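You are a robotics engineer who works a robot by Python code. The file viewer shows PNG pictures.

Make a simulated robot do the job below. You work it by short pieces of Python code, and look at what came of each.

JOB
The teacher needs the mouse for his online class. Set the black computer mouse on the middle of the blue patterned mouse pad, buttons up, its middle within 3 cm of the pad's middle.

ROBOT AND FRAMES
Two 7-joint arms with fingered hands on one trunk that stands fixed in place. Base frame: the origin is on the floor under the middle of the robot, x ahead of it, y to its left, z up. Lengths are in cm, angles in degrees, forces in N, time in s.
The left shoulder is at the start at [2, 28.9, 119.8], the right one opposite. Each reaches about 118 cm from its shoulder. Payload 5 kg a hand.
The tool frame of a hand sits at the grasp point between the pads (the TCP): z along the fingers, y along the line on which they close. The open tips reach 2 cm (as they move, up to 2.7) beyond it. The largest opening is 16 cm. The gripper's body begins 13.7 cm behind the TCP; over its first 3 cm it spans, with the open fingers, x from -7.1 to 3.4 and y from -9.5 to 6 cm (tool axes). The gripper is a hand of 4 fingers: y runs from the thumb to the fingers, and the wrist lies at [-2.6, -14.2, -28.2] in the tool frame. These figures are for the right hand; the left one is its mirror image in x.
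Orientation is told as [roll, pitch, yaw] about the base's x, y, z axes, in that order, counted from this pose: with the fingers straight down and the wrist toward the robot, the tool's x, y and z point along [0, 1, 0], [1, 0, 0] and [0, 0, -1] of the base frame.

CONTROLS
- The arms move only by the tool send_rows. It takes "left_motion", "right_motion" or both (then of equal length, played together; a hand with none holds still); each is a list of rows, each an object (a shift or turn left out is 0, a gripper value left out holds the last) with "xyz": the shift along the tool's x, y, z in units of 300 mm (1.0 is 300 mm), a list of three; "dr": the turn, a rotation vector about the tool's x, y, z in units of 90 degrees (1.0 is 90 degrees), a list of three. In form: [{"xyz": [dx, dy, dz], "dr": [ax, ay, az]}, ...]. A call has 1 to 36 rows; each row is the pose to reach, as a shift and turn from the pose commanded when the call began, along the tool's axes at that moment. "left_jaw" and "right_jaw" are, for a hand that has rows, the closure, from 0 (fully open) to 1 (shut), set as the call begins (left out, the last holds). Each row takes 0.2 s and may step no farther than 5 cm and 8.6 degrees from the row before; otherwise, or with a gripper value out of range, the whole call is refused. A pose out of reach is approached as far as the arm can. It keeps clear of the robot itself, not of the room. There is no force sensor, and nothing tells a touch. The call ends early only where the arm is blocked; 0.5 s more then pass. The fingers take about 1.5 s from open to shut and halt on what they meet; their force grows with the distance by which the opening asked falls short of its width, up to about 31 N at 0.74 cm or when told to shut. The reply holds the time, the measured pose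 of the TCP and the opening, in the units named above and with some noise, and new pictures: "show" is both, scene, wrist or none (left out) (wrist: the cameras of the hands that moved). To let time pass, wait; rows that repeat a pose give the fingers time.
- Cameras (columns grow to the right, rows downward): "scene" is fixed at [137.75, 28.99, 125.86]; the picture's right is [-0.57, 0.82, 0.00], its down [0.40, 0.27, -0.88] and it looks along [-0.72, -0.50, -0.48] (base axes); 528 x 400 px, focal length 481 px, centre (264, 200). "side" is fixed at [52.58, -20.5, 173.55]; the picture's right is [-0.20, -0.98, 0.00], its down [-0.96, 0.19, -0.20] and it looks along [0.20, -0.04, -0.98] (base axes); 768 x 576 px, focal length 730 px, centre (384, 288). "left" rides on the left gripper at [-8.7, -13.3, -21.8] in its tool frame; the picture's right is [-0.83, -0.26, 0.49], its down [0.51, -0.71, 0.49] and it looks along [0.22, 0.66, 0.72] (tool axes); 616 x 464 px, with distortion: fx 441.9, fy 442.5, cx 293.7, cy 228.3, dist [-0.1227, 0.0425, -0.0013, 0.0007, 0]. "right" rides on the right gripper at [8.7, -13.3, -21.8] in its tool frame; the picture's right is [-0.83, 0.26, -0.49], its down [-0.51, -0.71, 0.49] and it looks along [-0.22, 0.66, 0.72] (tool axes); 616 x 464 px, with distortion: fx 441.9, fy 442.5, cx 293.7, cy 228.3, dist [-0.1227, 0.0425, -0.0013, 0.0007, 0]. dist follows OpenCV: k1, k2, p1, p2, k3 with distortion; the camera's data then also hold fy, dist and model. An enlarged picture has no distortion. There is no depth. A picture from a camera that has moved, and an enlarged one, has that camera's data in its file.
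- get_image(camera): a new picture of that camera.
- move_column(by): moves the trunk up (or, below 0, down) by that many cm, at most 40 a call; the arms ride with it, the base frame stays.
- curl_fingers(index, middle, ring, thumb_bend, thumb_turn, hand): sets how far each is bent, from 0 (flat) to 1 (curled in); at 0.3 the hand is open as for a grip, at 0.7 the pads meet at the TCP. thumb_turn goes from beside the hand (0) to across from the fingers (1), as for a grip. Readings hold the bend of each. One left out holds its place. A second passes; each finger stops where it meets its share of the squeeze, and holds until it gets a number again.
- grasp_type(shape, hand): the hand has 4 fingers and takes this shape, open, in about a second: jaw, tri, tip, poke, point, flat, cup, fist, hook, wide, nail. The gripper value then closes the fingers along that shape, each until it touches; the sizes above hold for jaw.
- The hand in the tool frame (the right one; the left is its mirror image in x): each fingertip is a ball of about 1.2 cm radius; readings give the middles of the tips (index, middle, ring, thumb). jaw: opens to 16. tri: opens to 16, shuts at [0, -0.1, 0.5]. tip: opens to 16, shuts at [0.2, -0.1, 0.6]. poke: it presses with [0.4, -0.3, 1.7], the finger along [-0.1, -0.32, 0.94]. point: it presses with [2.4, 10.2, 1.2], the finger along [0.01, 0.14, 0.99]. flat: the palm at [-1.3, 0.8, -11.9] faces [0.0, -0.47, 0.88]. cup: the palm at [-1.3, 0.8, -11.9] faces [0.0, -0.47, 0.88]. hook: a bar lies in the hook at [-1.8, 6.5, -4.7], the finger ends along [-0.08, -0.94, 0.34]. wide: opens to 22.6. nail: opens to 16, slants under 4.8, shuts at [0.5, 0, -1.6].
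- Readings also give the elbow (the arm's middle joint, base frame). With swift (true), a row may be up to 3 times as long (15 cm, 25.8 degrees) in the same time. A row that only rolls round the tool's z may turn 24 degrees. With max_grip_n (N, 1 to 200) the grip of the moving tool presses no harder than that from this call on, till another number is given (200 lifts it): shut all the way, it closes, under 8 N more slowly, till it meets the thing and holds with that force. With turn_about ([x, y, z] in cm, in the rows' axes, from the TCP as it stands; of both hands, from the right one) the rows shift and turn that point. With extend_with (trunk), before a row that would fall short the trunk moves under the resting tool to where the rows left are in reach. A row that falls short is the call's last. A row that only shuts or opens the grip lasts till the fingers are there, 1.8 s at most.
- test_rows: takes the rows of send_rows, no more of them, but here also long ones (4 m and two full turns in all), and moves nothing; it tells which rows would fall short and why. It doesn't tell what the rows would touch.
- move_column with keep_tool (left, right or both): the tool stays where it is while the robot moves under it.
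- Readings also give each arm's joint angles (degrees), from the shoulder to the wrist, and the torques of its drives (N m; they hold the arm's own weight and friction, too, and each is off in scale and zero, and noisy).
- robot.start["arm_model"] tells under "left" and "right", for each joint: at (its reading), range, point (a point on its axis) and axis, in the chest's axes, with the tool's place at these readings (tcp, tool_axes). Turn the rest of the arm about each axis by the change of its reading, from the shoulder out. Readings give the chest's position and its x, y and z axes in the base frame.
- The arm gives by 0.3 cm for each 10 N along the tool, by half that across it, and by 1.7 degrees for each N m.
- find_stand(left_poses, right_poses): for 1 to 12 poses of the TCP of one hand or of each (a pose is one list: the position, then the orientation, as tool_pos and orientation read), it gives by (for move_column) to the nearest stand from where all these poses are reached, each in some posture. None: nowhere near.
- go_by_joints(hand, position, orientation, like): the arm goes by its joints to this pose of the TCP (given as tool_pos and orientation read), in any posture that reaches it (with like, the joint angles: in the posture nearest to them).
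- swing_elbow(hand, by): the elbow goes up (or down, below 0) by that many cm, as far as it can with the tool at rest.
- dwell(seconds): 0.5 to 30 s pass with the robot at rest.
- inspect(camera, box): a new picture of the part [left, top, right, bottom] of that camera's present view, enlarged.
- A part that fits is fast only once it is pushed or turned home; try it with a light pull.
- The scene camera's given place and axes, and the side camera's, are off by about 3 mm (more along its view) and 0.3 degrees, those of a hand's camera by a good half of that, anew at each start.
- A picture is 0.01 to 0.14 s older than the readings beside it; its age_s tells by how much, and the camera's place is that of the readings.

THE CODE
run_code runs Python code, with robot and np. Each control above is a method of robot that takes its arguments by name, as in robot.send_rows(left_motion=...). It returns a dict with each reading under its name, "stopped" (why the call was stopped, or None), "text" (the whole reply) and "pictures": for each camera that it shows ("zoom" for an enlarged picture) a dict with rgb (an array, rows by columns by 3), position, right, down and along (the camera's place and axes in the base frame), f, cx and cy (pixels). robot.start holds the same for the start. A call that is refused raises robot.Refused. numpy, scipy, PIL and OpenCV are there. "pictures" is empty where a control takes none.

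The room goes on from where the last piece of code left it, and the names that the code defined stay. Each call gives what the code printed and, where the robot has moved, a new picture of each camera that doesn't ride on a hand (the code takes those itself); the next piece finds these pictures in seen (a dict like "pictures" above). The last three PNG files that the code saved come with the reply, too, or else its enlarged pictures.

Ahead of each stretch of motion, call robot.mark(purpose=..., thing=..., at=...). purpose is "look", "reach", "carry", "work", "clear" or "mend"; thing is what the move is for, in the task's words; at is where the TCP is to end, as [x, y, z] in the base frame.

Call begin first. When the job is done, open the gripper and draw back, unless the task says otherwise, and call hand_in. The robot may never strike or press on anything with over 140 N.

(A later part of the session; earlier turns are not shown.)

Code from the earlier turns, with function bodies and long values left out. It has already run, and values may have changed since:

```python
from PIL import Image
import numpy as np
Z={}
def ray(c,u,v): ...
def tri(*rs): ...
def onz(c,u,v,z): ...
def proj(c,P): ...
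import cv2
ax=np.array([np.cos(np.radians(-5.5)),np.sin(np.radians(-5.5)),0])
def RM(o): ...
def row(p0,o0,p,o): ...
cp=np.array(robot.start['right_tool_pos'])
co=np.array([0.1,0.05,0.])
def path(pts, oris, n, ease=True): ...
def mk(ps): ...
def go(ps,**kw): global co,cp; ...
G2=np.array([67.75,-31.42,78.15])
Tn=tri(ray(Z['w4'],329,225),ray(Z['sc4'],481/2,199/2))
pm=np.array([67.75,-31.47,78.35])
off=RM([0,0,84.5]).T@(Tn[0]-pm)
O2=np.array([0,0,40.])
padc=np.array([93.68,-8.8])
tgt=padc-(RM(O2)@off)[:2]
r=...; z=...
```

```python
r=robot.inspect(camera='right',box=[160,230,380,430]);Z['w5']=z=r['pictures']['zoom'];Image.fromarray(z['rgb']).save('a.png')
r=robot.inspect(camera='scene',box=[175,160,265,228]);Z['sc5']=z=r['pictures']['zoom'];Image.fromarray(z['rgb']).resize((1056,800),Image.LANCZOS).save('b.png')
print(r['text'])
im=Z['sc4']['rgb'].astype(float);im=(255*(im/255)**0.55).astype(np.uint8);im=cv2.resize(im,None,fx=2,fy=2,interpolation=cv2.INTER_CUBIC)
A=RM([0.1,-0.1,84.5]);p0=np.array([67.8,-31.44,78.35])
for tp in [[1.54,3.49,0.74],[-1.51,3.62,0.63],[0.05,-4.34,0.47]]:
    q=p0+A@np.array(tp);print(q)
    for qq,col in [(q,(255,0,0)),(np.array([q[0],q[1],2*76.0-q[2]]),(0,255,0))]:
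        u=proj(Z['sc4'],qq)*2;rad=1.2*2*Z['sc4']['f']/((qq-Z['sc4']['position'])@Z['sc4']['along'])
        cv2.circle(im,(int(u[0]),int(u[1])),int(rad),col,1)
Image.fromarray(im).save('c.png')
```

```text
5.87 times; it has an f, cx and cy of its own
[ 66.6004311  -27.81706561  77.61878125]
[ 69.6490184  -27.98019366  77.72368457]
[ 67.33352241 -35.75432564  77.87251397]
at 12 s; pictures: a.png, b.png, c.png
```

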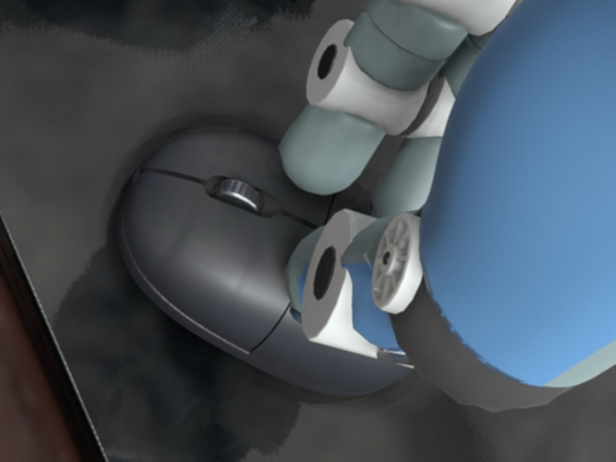

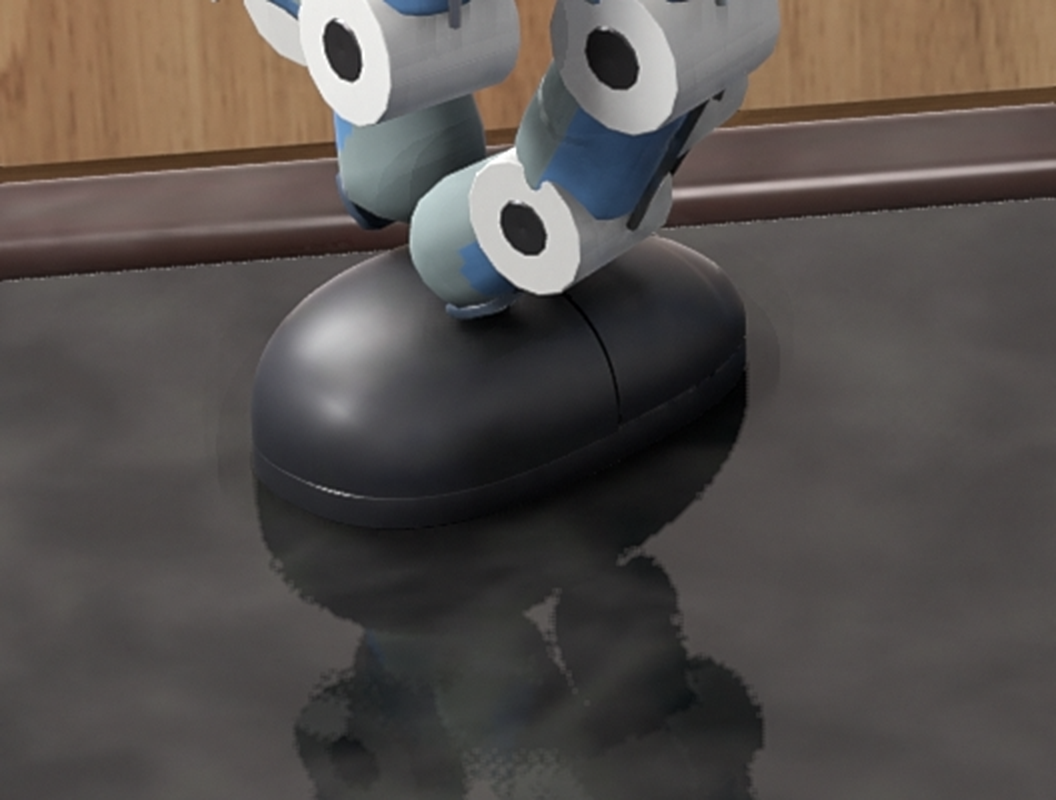

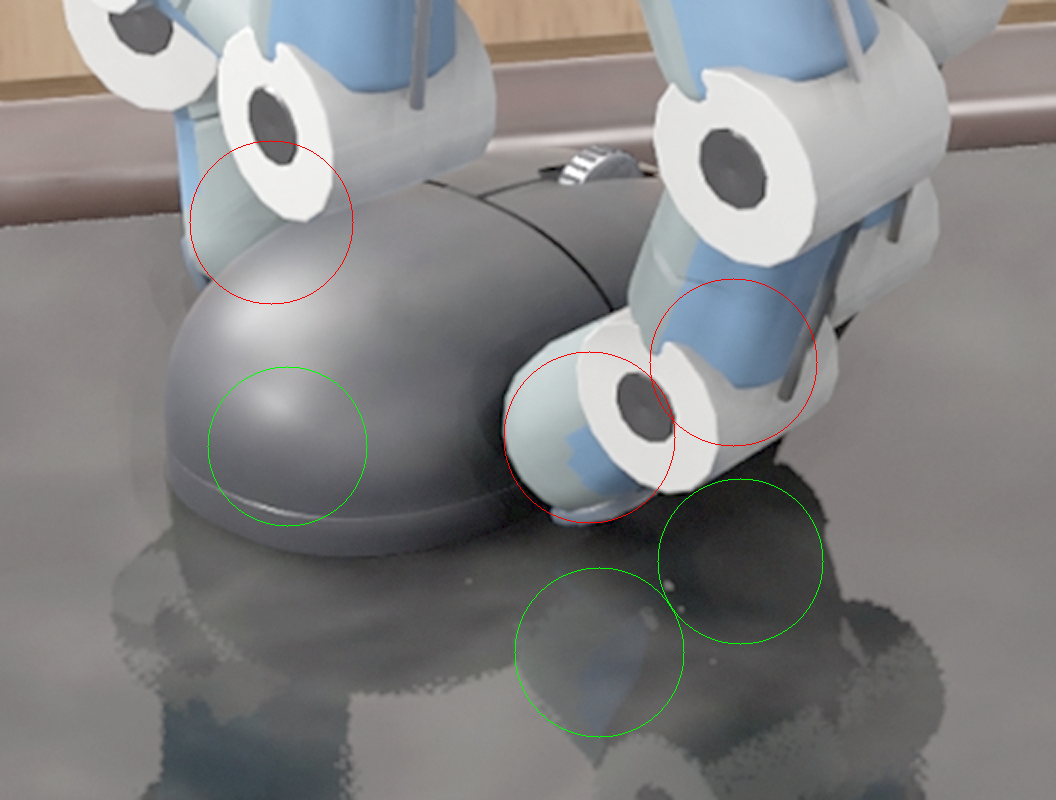

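```python
F,_=tri(ray(Z['w2'],120,155),ray(Z['m_side'],398,470));print('front0',F,_)
print('front grip',onz(Z['w4'],128,161,F[2]).round(2),'front now',onz(Z['w5'],138,171,F[2]).round(2),'front0 w2',onz(Z['w2'],120,155,F[2]).round(2))
print('seamR0',onz(Z['w2'],259,381,76.59).round(2),'now',onz(Z['w5'],250,352,76.59).round(2))
print('seamL0',onz(Z['m_scene'],337,222,76.7).round(2),'now',onz(Z['sc5'],621/2,421/2,76.7).round(2))
print('wheel0',onz(Z['w2'],240,183,79.3).round(2),'now',onz(Z['w5'],239,191,79.3).round(2))
# profile of the seam, right half, from hand camera + first hand view
def dens(pts,n=200):
    pts=np.array(pts,float);t=np.linspace(0,len(pts)-1,n);return np.c_[np.interp(t,range(len(pts)),pts[:,0]),np.interp(t,range(len(pts)),pts[:,1])]
cb=dens([(50,168),(70,180),(90,195),(106,209),(117,223),(123,238)])
for a in [(347,225),(335,262),(322,295),(305,327),(288,353),(273,371),(259,381)]:
    res=[tri(ray(Z['w2'],*a),ray(Z['mr'],*b)) for b in cb]
    ra=ray(Z['w2'],*a);ds=[]
    for b in cb:
        rb=ray(Z['mr'],*b);n=np.cross(ra[1],rb[1]);ds.append(abs((ra[0]-rb[0])@n)/np.linalg.norm(n))
    p,d=ra;x=p+d*((np.array([67.5,-31.33,79.54])-p)@ax)/(d@ax)
    print(res[int(np.argmin(ds))], 'plane',x.round(2))
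r=robot.inspect(camera='side',box=[390,280,510,370]);Z['s5']=z=r['pictures']['zoom'];Image.fromarray(z['rgb']).save('c.png')
print(onz(Z['s5'],384,443,F[2]))
```

```text
front0 [ 62.49 -31.03  77.91] [0.08, 0.08]
front grip [ 62.27 -31.46  77.91] front now [ 62.3  -31.3   77.91] front0 w2 [ 62.57 -31.03  77.91]
seamR0 [ 67.48 -34.15  76.59] now [ 67.28 -34.41  76.59]
seamL0 [ 67.37 -28.52  76.7 ] now [ 67.31 -28.84  76.7 ]
wheel0 [ 65.01 -31.21  79.3 ] now [ 64.86 -31.38  79.3 ]
(array([ 67.7 , -31.1 ,  79.06]), [0.02, 0.02]) plane [ 67.5  -31.38  79.71]
(array([ 67.98, -31.61,  78.16]), [0.0, 0.0]) plane [ 67.41 -32.29  79.81]
(array([ 68.15, -32.12,  77.35]), [0.0, 0.0]) plane [ 67.34 -33.04  79.73]
(array([ 67.93, -32.97,  77.42]), [0.0, 0.0]) plane [ 67.28 -33.66  79.35]
(array([ 67.86, -33.47,  76.93]), [0.0, 0.0]) plane [ 67.23 -34.11  78.83]
(array([ 67.81, -33.77,  76.36]), [0.0, 0.0]) plane [ 67.21 -34.37  78.24]
(array([ 67.52, -34.12,  76.48]), [0.0, 0.0]) plane [ 67.2  -34.43  77.48]
[ 62.42435622 -31.33330789  77.91      ]
at 12 s; pictures: c.png
```

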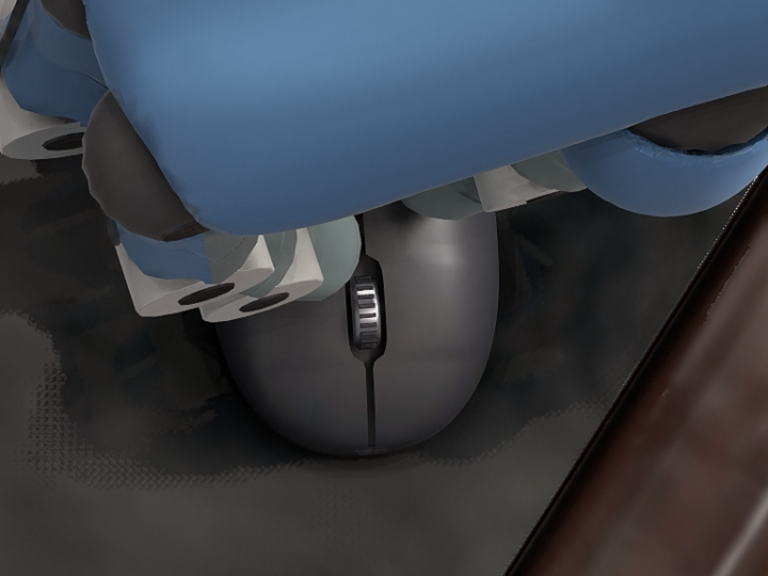

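```python
G3=np.array([67.62,-31.42,77.65]);O3=np.array([0,-1.5,86.])
robot.mark(purpose='mend',thing='black computer mouse',at=G3.tolist())
r=go([(cp,co)],right_jaw=0.45)
if r['right_finger_gap']>8.2:
    r=go(path([cp,G3],[co,O3],5),show='wrist')
    Image.fromarray(r['pictures']['right']['rgb']).save('w.png')
    q=robot.inspect(camera='scene',box=[180,165,260,226]);Z['sc6']=z=q['pictures']['zoom']
    im=z['rgb'].astype(float);im=(255*(im/255)**0.55).astype(np.uint8);im=cv2.resize(im,None,fx=2,fy=2,interpolation=cv2.INTER_CUBIC)
    Image.fromarray(im).save('b.png')
    A=RM(r['right_orientation']);print([(np.array(r['right_tool_pos'])+A@np.array(t)).round(2) for t in r['right_fingertips']])
```

```text
max step 0.0 0.0
stopped None
t 12.8
right_tool_pos [67.7, -31.51, 81.34]
right_orientation [0.1, 0.0, 84.5]
right_finger_gap 8.52
right_bend [0.48, 0.48, 0.95, 0.49, 1.0]
right_fingertips [[1.51, 5.63, 0.67], [-1.46, 5.63, 0.48], [-4.49, -1.17, -8.7], [-0.02, -5.78, 0.48]]
right_joint angles [108.7, 46.4, 45.6, 83.0, -29.2, -48.7, -82.6]
right_joint torques [47.8, -6.96, 19.72, -1.43, 2.66, -0.01, 0.28]
right_elbow [33.73, -59.36, 128.41]
chest position [0.93, -0.38, 120.18]
max step 0.87 0.53
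stopped None
t 14.2
right_tool_pos [67.55, -31.54, 78.16]
right_orientation [-0.2, -1.2, 86.0]
right_finger_gap 8.58
right_bend [0.48, 0.48, 0.95, 0.49, 1.0]
right_fingertips [[1.51, 5.63, 0.67], [-1.46, 5.63, 0.48], [-4.49, -1.17, -8.7], [0.11, -5.78, 0.47]]
right_joint angles [104.6, 46.3, 47.0, 81.1, -28.0, -48.2, -87.1]
right_joint torques [44.61, -5.81, 17.58, -0.53, 2.16, -0.01, 0.11]
right_elbow [34.53, -59.51, 126.1]
chest position [0.9, -0.39, 120.2]
[array([ 66.44, -25.81,  77.6 ]), array([ 69.4 , -26.02,  77.8 ]), array([ 71.9 , -33.2 ,  86.85]), array([ 67.04, -37.29,  77.57])]
at 14 s; pictures: scene, side, w.png, b.png
```

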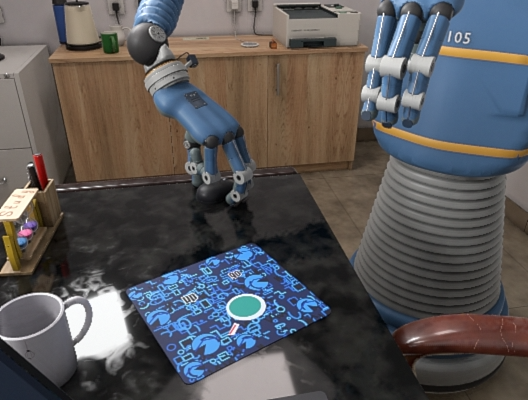

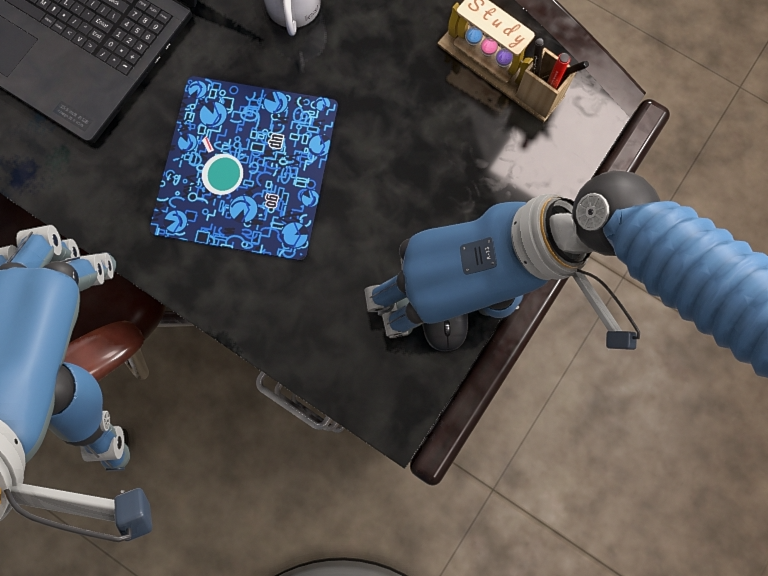

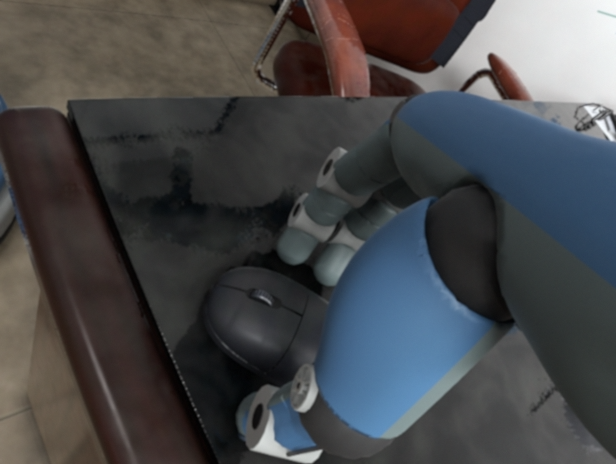

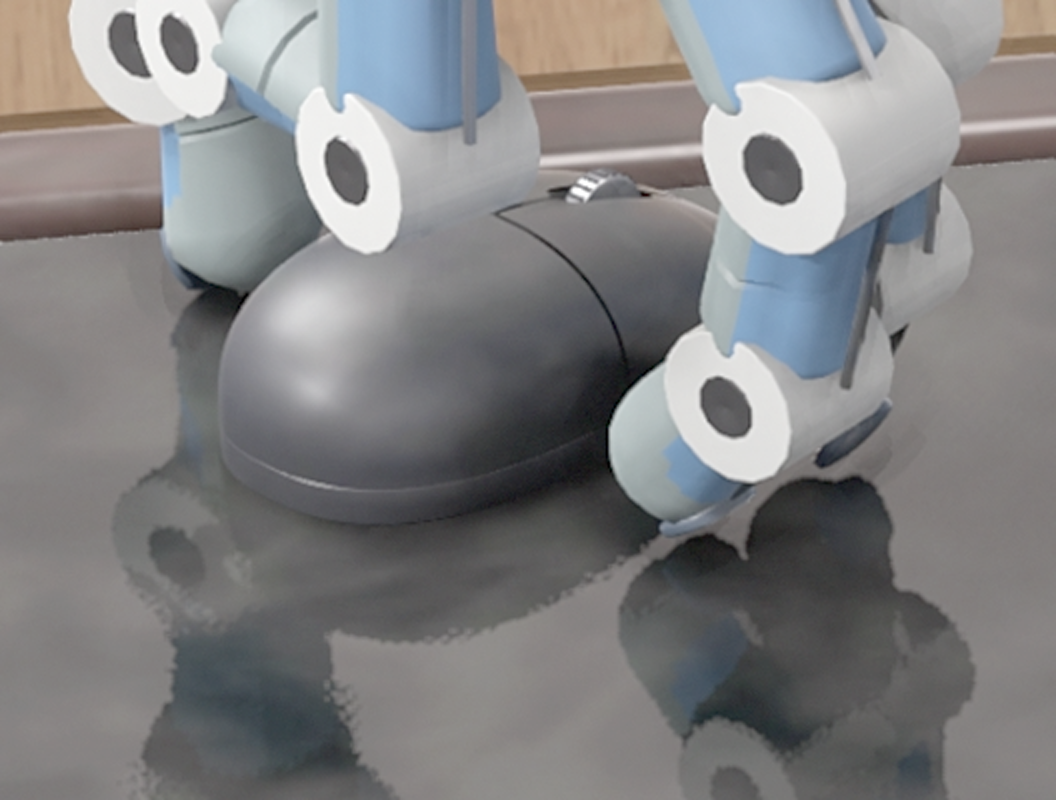

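```python
def snap(tag,box=[180,165,260,226]):
    q=robot.inspect(camera='scene',box=box);Z[tag]=z=q['pictures']['zoom']
    im=z['rgb'].astype(float);im=(255*(im/255)**0.55).astype(np.uint8);im=cv2.resize(im,None,fx=2,fy=2,interpolation=cv2.INTER_CUBIC)
    Image.fromarray(im).save(tag+'.png')
def wsnap(tag,box=[180,220,400,420]):
    q=robot.inspect(camera='right',box=box);Z[tag]=z=q['pictures']['zoom'];Image.fromarray(z['rgb']).save(tag+'.png')
r=go([(cp,co)],right_jaw=1.0,max_grip_n=20)
print(r['text'])
snap('sc7');wsnap('w7')
```

```text
max step 0.0 0.0
stopped None
t 16.7
right_tool_pos [67.76, -31.43, 78.15]
right_orientation [-0.3, -0.8, 86.0]
right_finger_gap 4.83
right_bend [0.6, 0.6, 0.99, 0.57, 1.0]
right_fingertips [[1.52, 3.22, 0.6], [-1.5, 3.34, 0.57], [-4.56, -0.95, -9.67], [0.02, -4.63, 0.53]]
right_joint angles [104.8, 46.1, 46.8, 81.1, -28.2, -48.1, -86.9]
right_joint torques [43.03, -5.3, 17.79, -0.06, 2.5, -0.07, 0.05]
right_elbow [34.43, -59.37, 126.21]
chest position [0.91, -0.4, 120.19]
t: 16.7
left_tool_pos: [65.57, 4.6, 103.77]
left_orientation: [0.0, 0.0, 0.1]
left_finger_gap: 15.97
left_shape: jaw
left_bend: [0.3, 0.3, 0.3, 0.3, 0.97]
left_fingertips: [[-1.13, 9.08, 0.54], [1.91, 9.2, 0.66], [4.81, 9.26, -0.03], [-0.02, -9.3, 0.32]]
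left_joint angles: [148.4, 6.9, 36.3, 111.3, 96.8, 36.3, -89.7]
left_joint torques: [38.62, 7.46, 9.56, -17.48, -2.1, -0.27, 0.13]
left_elbow: [28.04, 32.13, 157.08]
right_tool_pos: [67.76, -31.43, 78.15]
right_orientation: [-0.3, -0.8, 86.0]
right_finger_gap: 4.83
right_shape: tri
right_bend: [0.6, 0.6, 0.99, 0.57, 1.0]
right_fingertips: [[1.52, 3.22, 0.6], [-1.5, 3.34, 0.57], [-4.56, -0.95, -9.67], [0.02, -4.63, 0.53]]
right_joint angles: [104.8, 46.1, 46.8, 81.1, -28.2, -48.1, -86.9]
right_joint torques: [43.03, -5.3, 17.79, -0.06, 2.5, -0.07, 0.05]
right_elbow: [34.43, -59.37, 126.21]
right joints allow a turn about the tool's z of: [130.0, -120.0]
trunk travel left (down, up): [-20.4, 48.6]
chest position: [0.91, -0.4, 120.19]
chest axes: [[1.0, 0.0, -0.0072], [0.0, 1.0, 0.0022], [0.0072, -0.0022, 1.0]]
at 17 s; pictures: scene, side, sc7.png, w7.png
```

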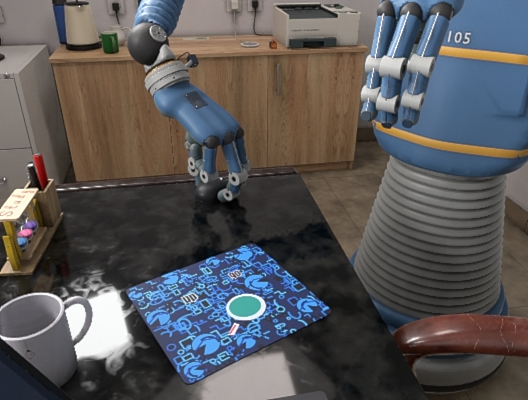

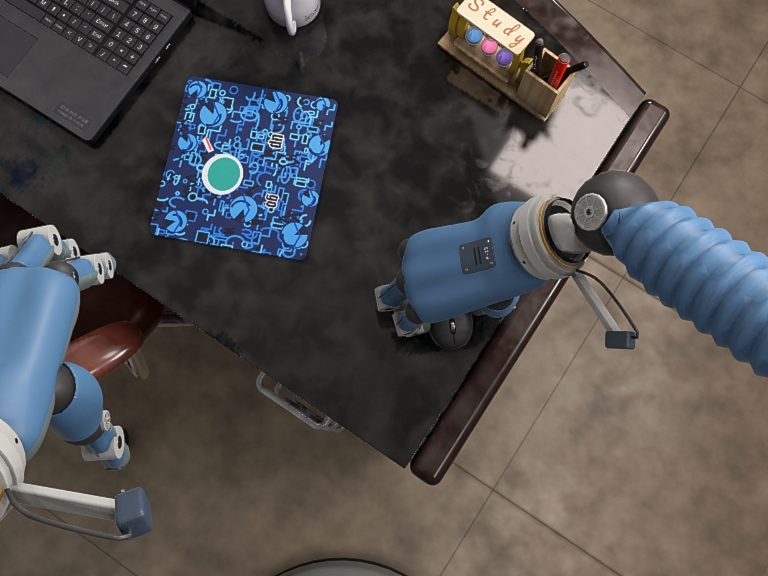

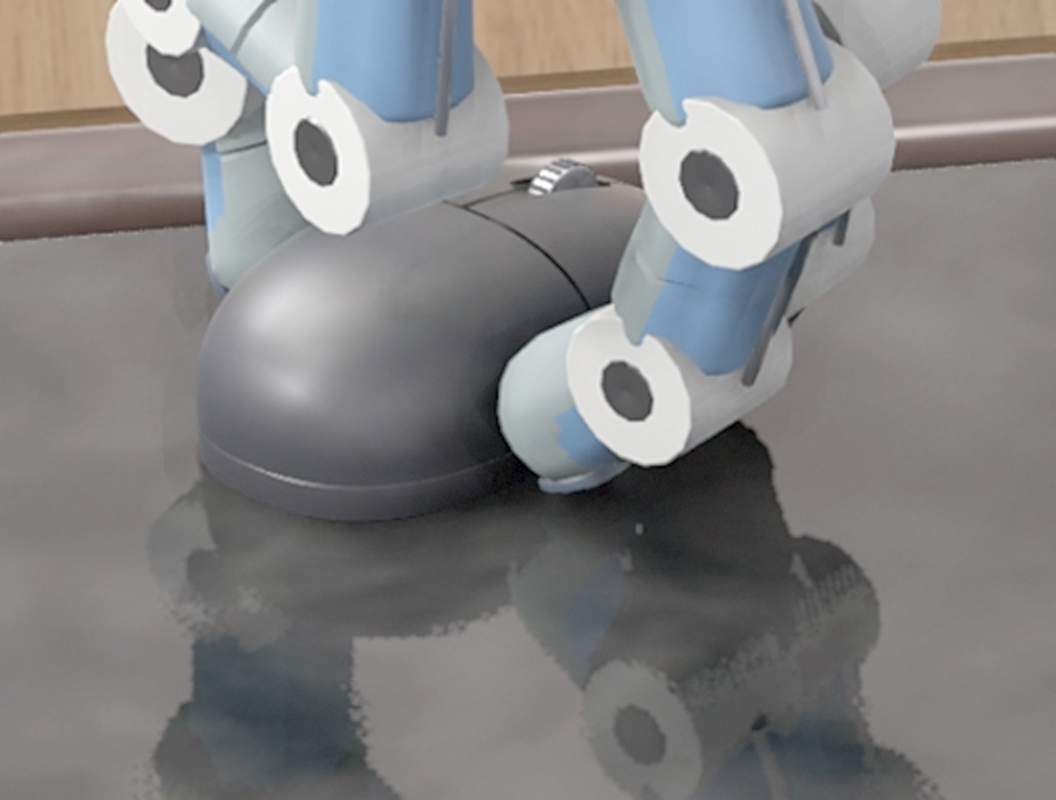

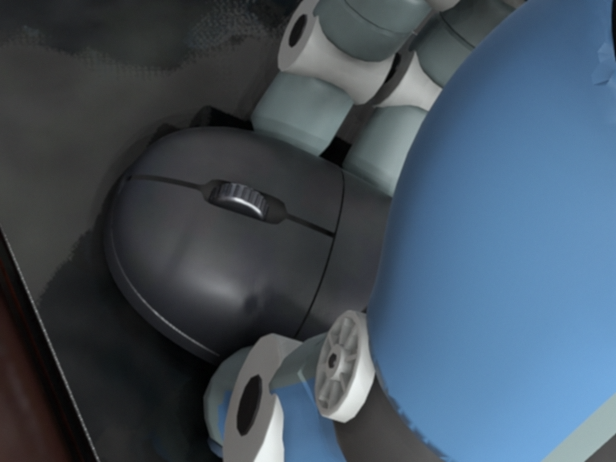

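```python
robot.mark(purpose='carry',thing='black computer mouse',at=[94.1,-8.6,78.4])
r=go(path([cp,cp+[0,0,1.8]],[co,co],6,ease=False))
snap('sc8');wsnap('w8')
```

```text
max step 0.3 0.0
stopped None
t 18.8
right_tool_pos [67.64, -31.47, 79.56]
right_orientation [0.0, -1.4, 86.1]
right_finger_gap 4.77
right_bend [0.6, 0.6, 1.0, 0.57, 1.0]
right_fingertips [[1.62, 3.17, 0.73], [-1.5, 3.34, 0.57], [-4.49, -0.71, -10.24], [0.02, -4.63, 0.53]]
right_joint angles [106.0, 46.5, 46.8, 81.5, -27.9, -49.2, -86.3]
right_joint torques [48.79, -6.13, 19.78, -1.43, 2.84, -0.22, 0.24]
right_elbow [33.52, -59.43, 126.69]
chest position [0.92, -0.25, 120.14]
at 19 s; pictures: scene, side, sc8.png, w8.png
```

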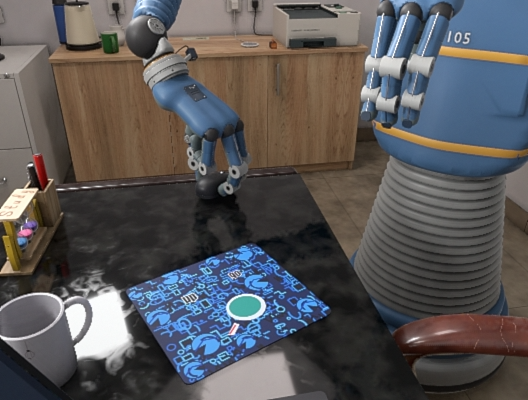

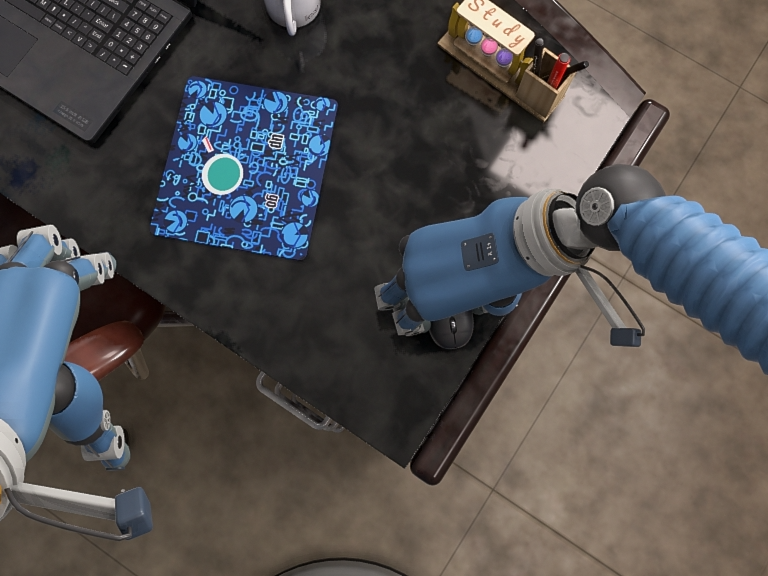

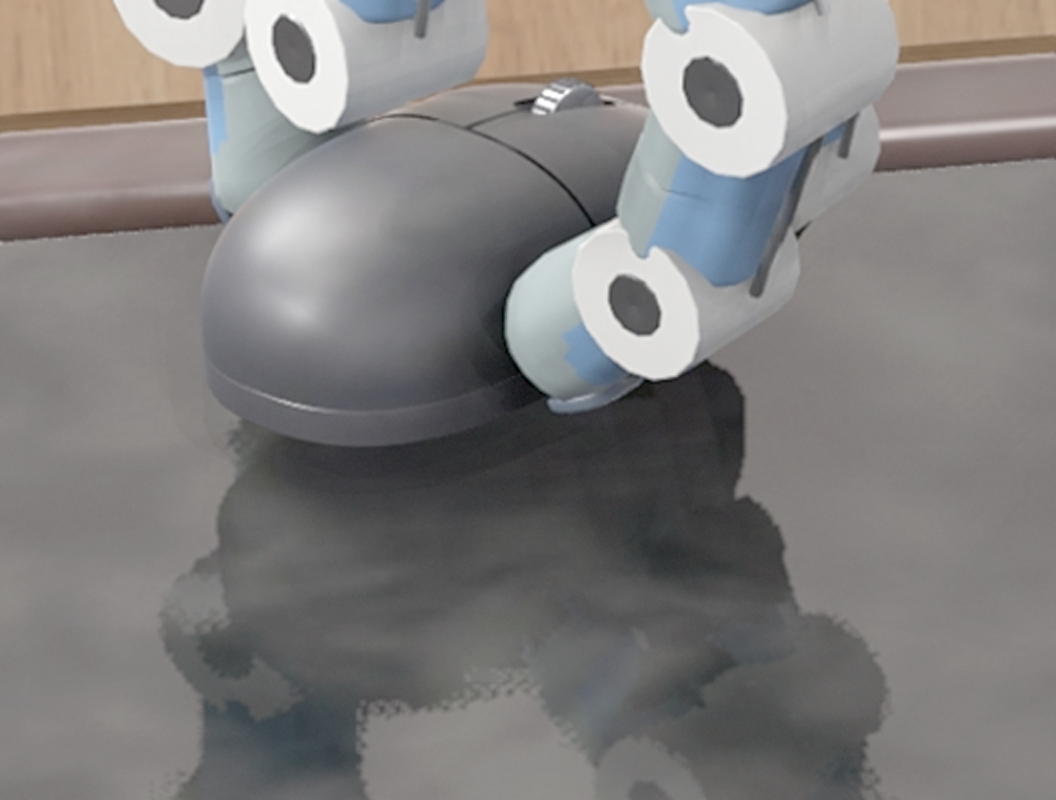

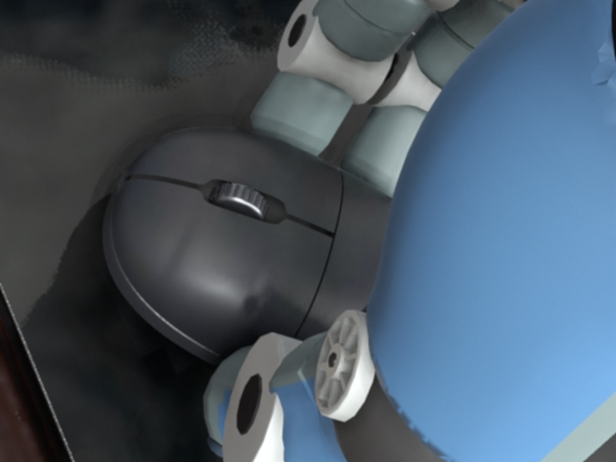

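```python
Tn=tri(ray(Z['w8'],334,235),ray(Z['sc8'],469/2,128/2));print('T now',Tn)
off=RM(r['right_orientation']).T@(Tn[0]-np.array(r['right_tool_pos']));print('T in tool',off)
O2=np.array([0,-1.5,40.])
tgt=padc-(RM(O2)@(off+[0,0.2,0]))[:2];print(tgt)
robot.mark(purpose='carry',thing='black computer mouse',at=[tgt[0],tgt[1],78.4])
H=np.array([tgt[0],tgt[1],79.9])
ps=path([cp,cp+[2.5,2,3.5],[tgt[0]-2.5,tgt[1]-2,83.2],H],[co,O2],20)
t=robot.test_rows(right_motion=mk(ps+[(np.array([tgt[0],tgt[1],78.1]),O2)]))['text'];print(t)
if 'every row is in reach' in t:
    r=go(ps)
    snap('sc9',[180,255,280,331]);wsnap('w9')
```

```text
T now (array([ 67.43, -31.87,  80.93]), [0.04, 0.04])
T in tool [ 0.18230758 -0.37976145 -1.37969025]
[93.96250965 -8.80093191]
max step 2.94 2.87
every row is in reach
right fingertips at the last pose, as now bent (base frame): [[95.4, -5.6, 77.6], [97.5, -7.9, 77.7], [96.0, -13.0, 88.5], [90.4, -11.8, 77.6]]
max step 2.94 2.87
stopped None
t 23.4
right_tool_pos [93.82, -8.87, 80.18]
right_orientation [0.2, -1.3, 40.0]
right_finger_gap 4.71
right_bend [0.6, 0.6, 1.0, 0.57, 1.0]
right_fingertips [[1.62, 3.17, 0.73], [-1.5, 3.34, 0.57], [-4.62, -0.77, -10.33], [0.12, -4.56, 0.5]]
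right_joint angles [98.7, 6.3, 36.0, 43.2, -16.7, -29.4, -37.0]
right_joint torques [64.12, -0.11, 11.4, -12.33, 1.21, 2.43, 0.24]
right_elbow [46.56, -32.01, 124.29]
chest position [1.15, -0.04, 120.19]
at 23 s; pictures: scene, side, sc9.png, w9.png
```

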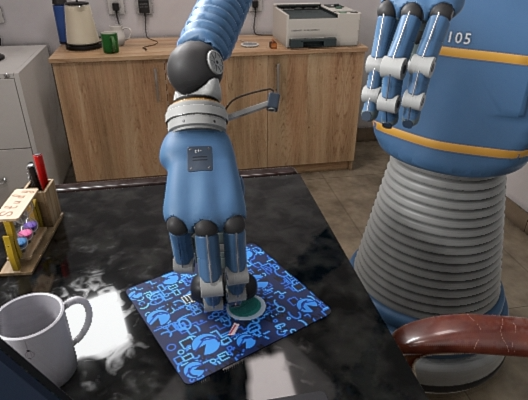

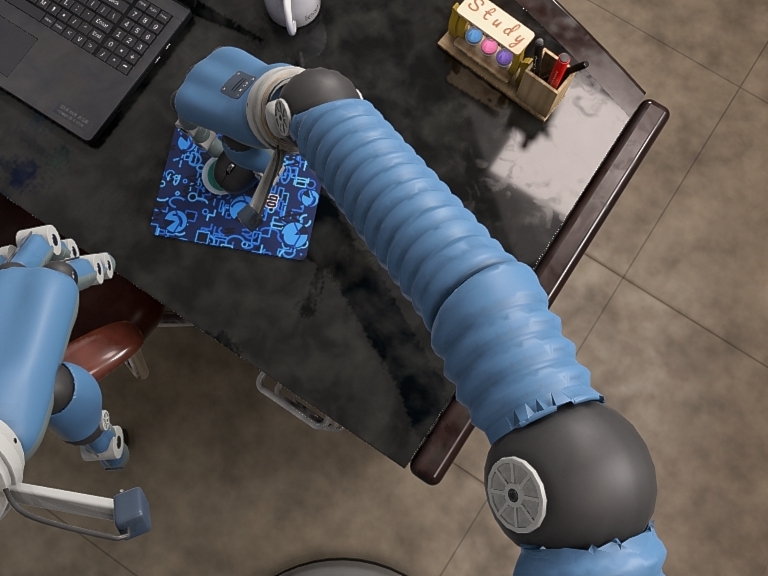

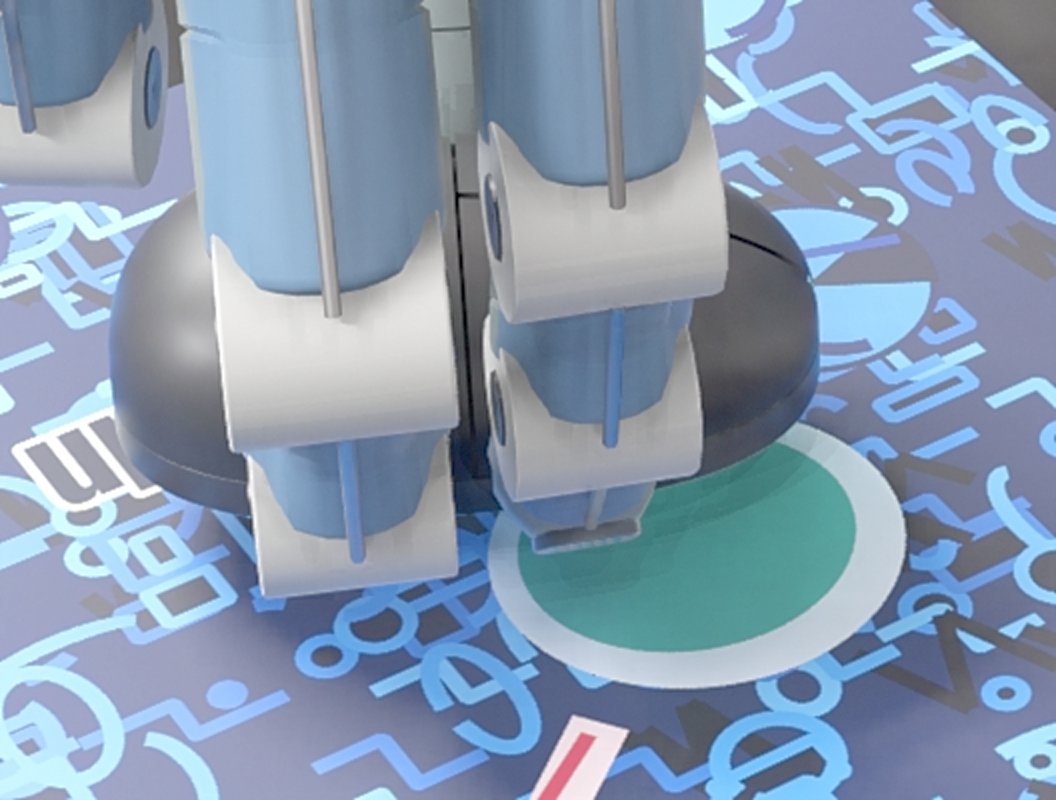

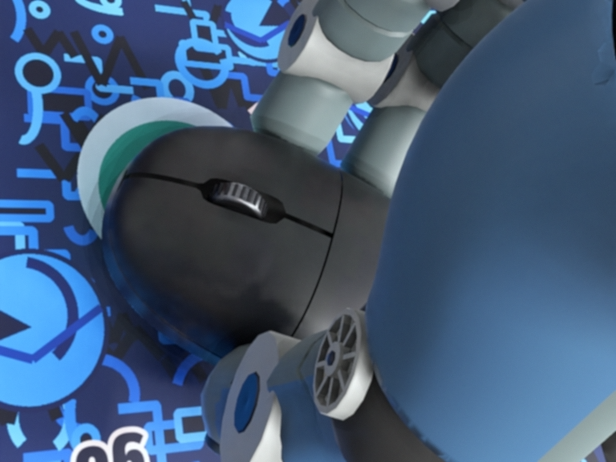

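```python
print('T',tri(ray(Z['w9'],333,235),ray(Z['sc9'],457/2,196/2)))
r=go(path([cp,[cp[0]+0.05,cp[1],78.15]],[co,co],4))
snap('sc10',[180,255,280,331]);wsnap('w10')
```

```text
T (array([93.46, -9.04, 81.15]), [0.11, 0.11])
max step 0.52 0.0
stopped None
t 24.6
right_tool_pos [94.07, -8.81, 78.44]
right_orientation [0.0, -1.3, 39.9]
right_finger_gap 4.71
right_bend [0.6, 0.6, 1.0, 0.57, 1.0]
right_fingertips [[1.62, 3.17, 0.73], [-1.5, 3.34, 0.57], [-4.62, -0.77, -10.33], [0.12, -4.56, 0.5]]
right_joint angles [96.9, 5.9, 36.1, 41.5, -16.6, -29.3, -37.7]
right_joint torques [61.46, -0.37, 9.63, -11.21, 0.98, 2.18, 0.18]
right_elbow [46.75, -31.91, 122.82]
chest position [1.11, -0.03, 120.19]
at 25 s; pictures: scene, side, sc10.png, w10.png
```

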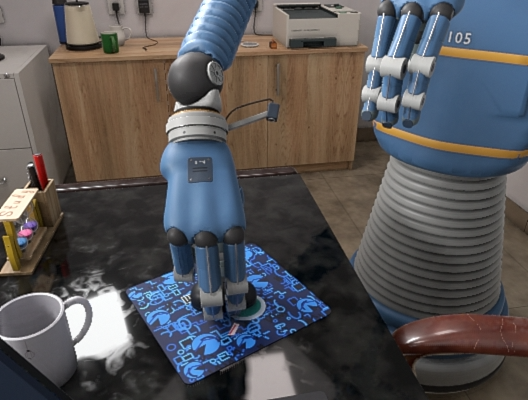

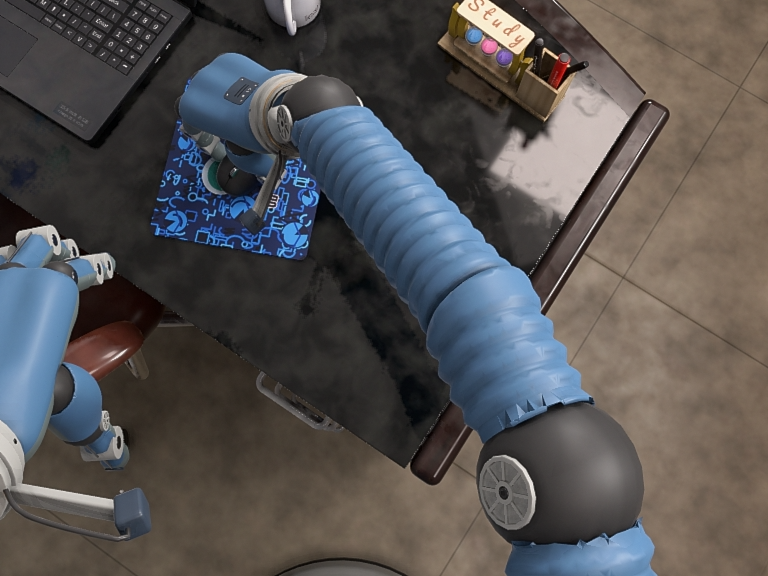

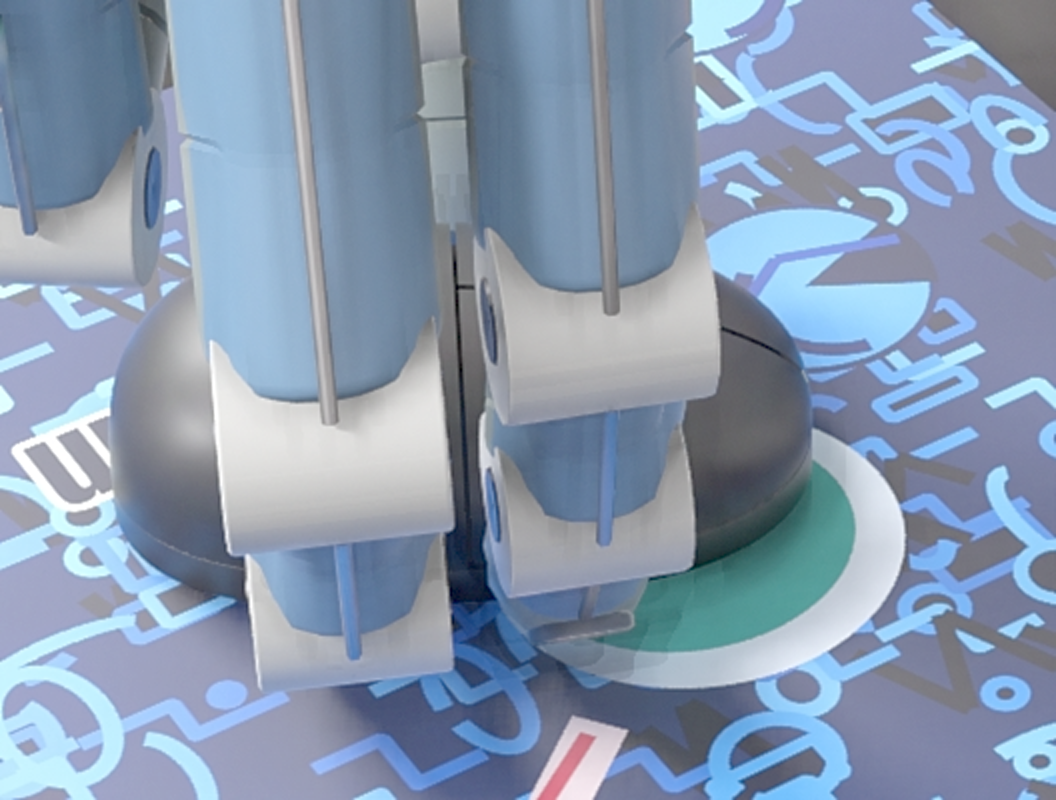

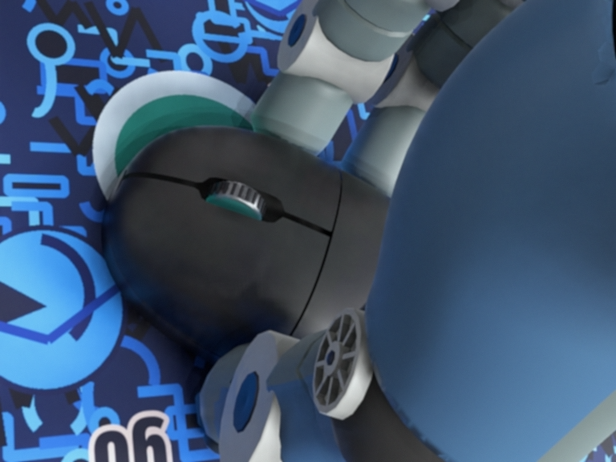

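```python
E=np.array([79,-27,96.])
robot.mark(purpose='clear',thing='black computer mouse',at=E.tolist())
r=go([(cp,co)],right_jaw=0.42)
if r['right_finger_gap']>8.2:
    ps=path([cp,cp+[0,0,11],cp+[-3,-3,17],E],[co,co,[0,0,35],[0,0,30]],13)
    r=go(ps,right_jaw=0.2)
    for n,c,b in [('f_side','side',[135,60,355,280]),('f_scene','scene',[115,230,345,395])]:
        q=robot.inspect(camera=c,box=b);Z[n]=q['pictures']['zoom'];Image.fromarray(Z[n]['rgb']).save(n+'.png')
```

```text
max step 0.0 0.0
stopped None
t 27.1
right_tool_pos [94.04, -9.09, 78.3]
right_orientation [-0.1, -1.0, 40.0]
right_finger_gap 9.53
right_bend [0.47, 0.47, 0.95, 0.46, 0.99]
right_fingertips [[1.53, 5.82, 0.7], [-1.47, 5.82, 0.59], [-4.47, -1.1, -8.68], [-0.08, -6.32, 0.55]]
right_joint angles [96.6, 5.6, 36.0, 40.6, -16.6, -30.0, -37.7]
right_joint torques [62.04, -1.19, 10.23, -11.49, 1.21, 2.47, 0.29]
right_elbow [46.69, -31.38, 122.64]
chest position [1.1, -0.03, 120.19]
max step 3.42 1.24
stopped None
t 30.2
right_tool_pos [78.89, -26.95, 96.2]
right_orientation [-0.1, -0.5, 29.9]
right_finger_gap 12.94
right_bend [0.38, 0.38, 0.95, 0.38, 0.98]
right_fingertips [[1.47, 7.55, 0.67], [-1.48, 7.53, 0.6], [-4.47, -1.1, -8.68], [0.07, -7.83, 0.46]]
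right_joint angles [135.1, 25.1, 18.3, 91.0, -21.4, -17.3, -23.8]
right_joint torques [49.77, -7.63, 13.53, -11.61, 0.66, 2.96, 0.35]
right_elbow [33.08, -47.13, 146.76]
chest position [1.03, -0.1, 120.04]
at 30 s; pictures: scene, side, f_side.png, f_scene.png
```

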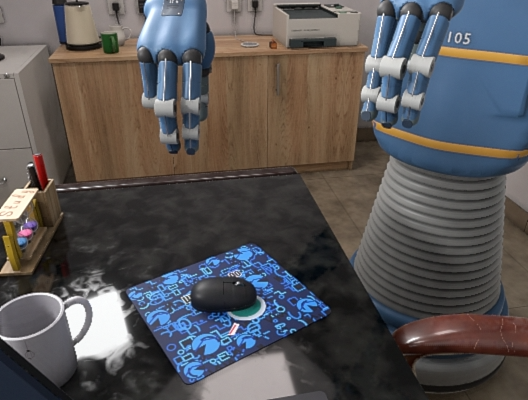

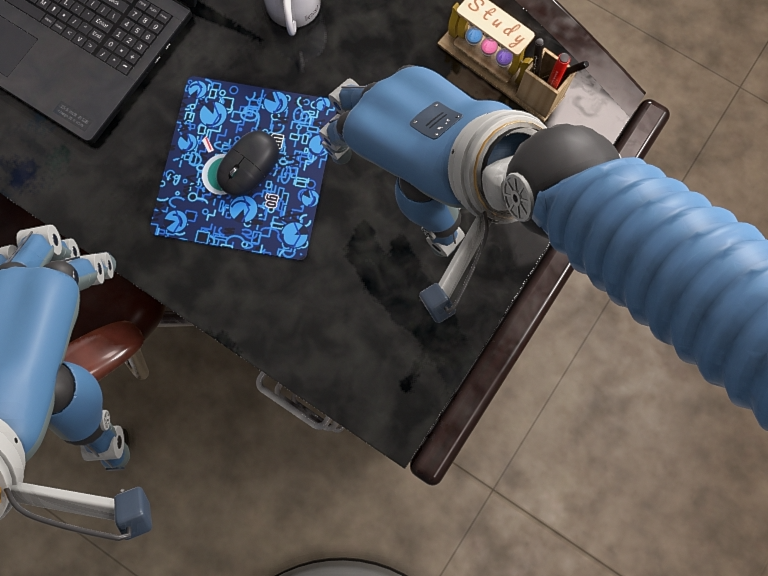

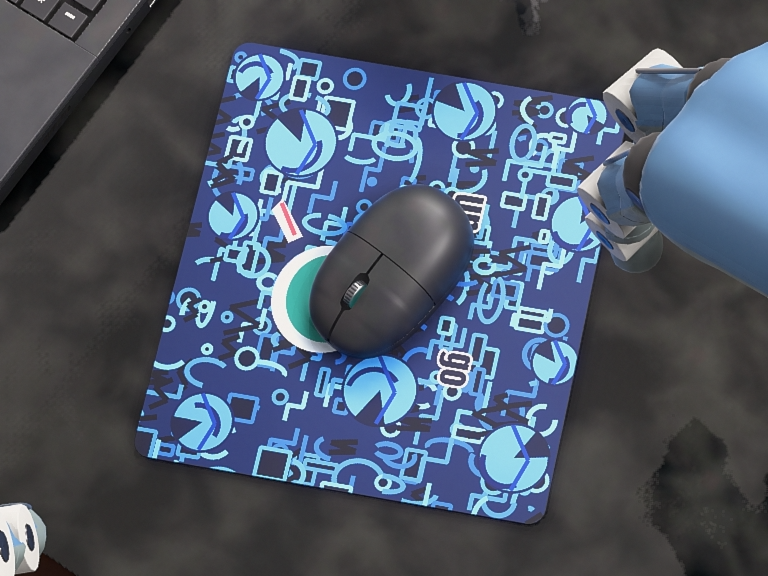

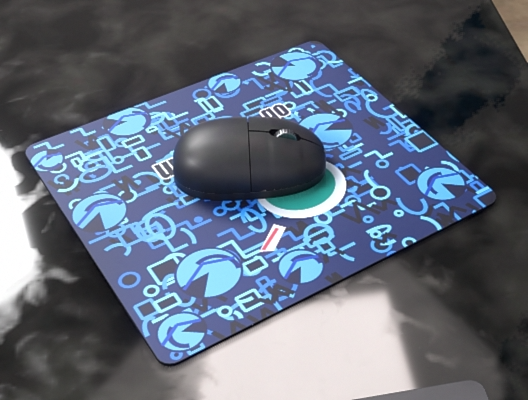

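```python
Tn=tri(ray(Z['f_side'],383,254),ray(Z['f_scene'],249,131));print(Tn,'offset from pad middle',np.linalg.norm(Tn[0][:2]-padc).round(2))
```

```text
(array([93.49, -9.18, 79.41]), [0.19, 0.19]) offset from pad middle 0.42
at 30 s; pictures: none, as the robot has not moved
```

Request:
hand_in()

```text
Handed in.
```

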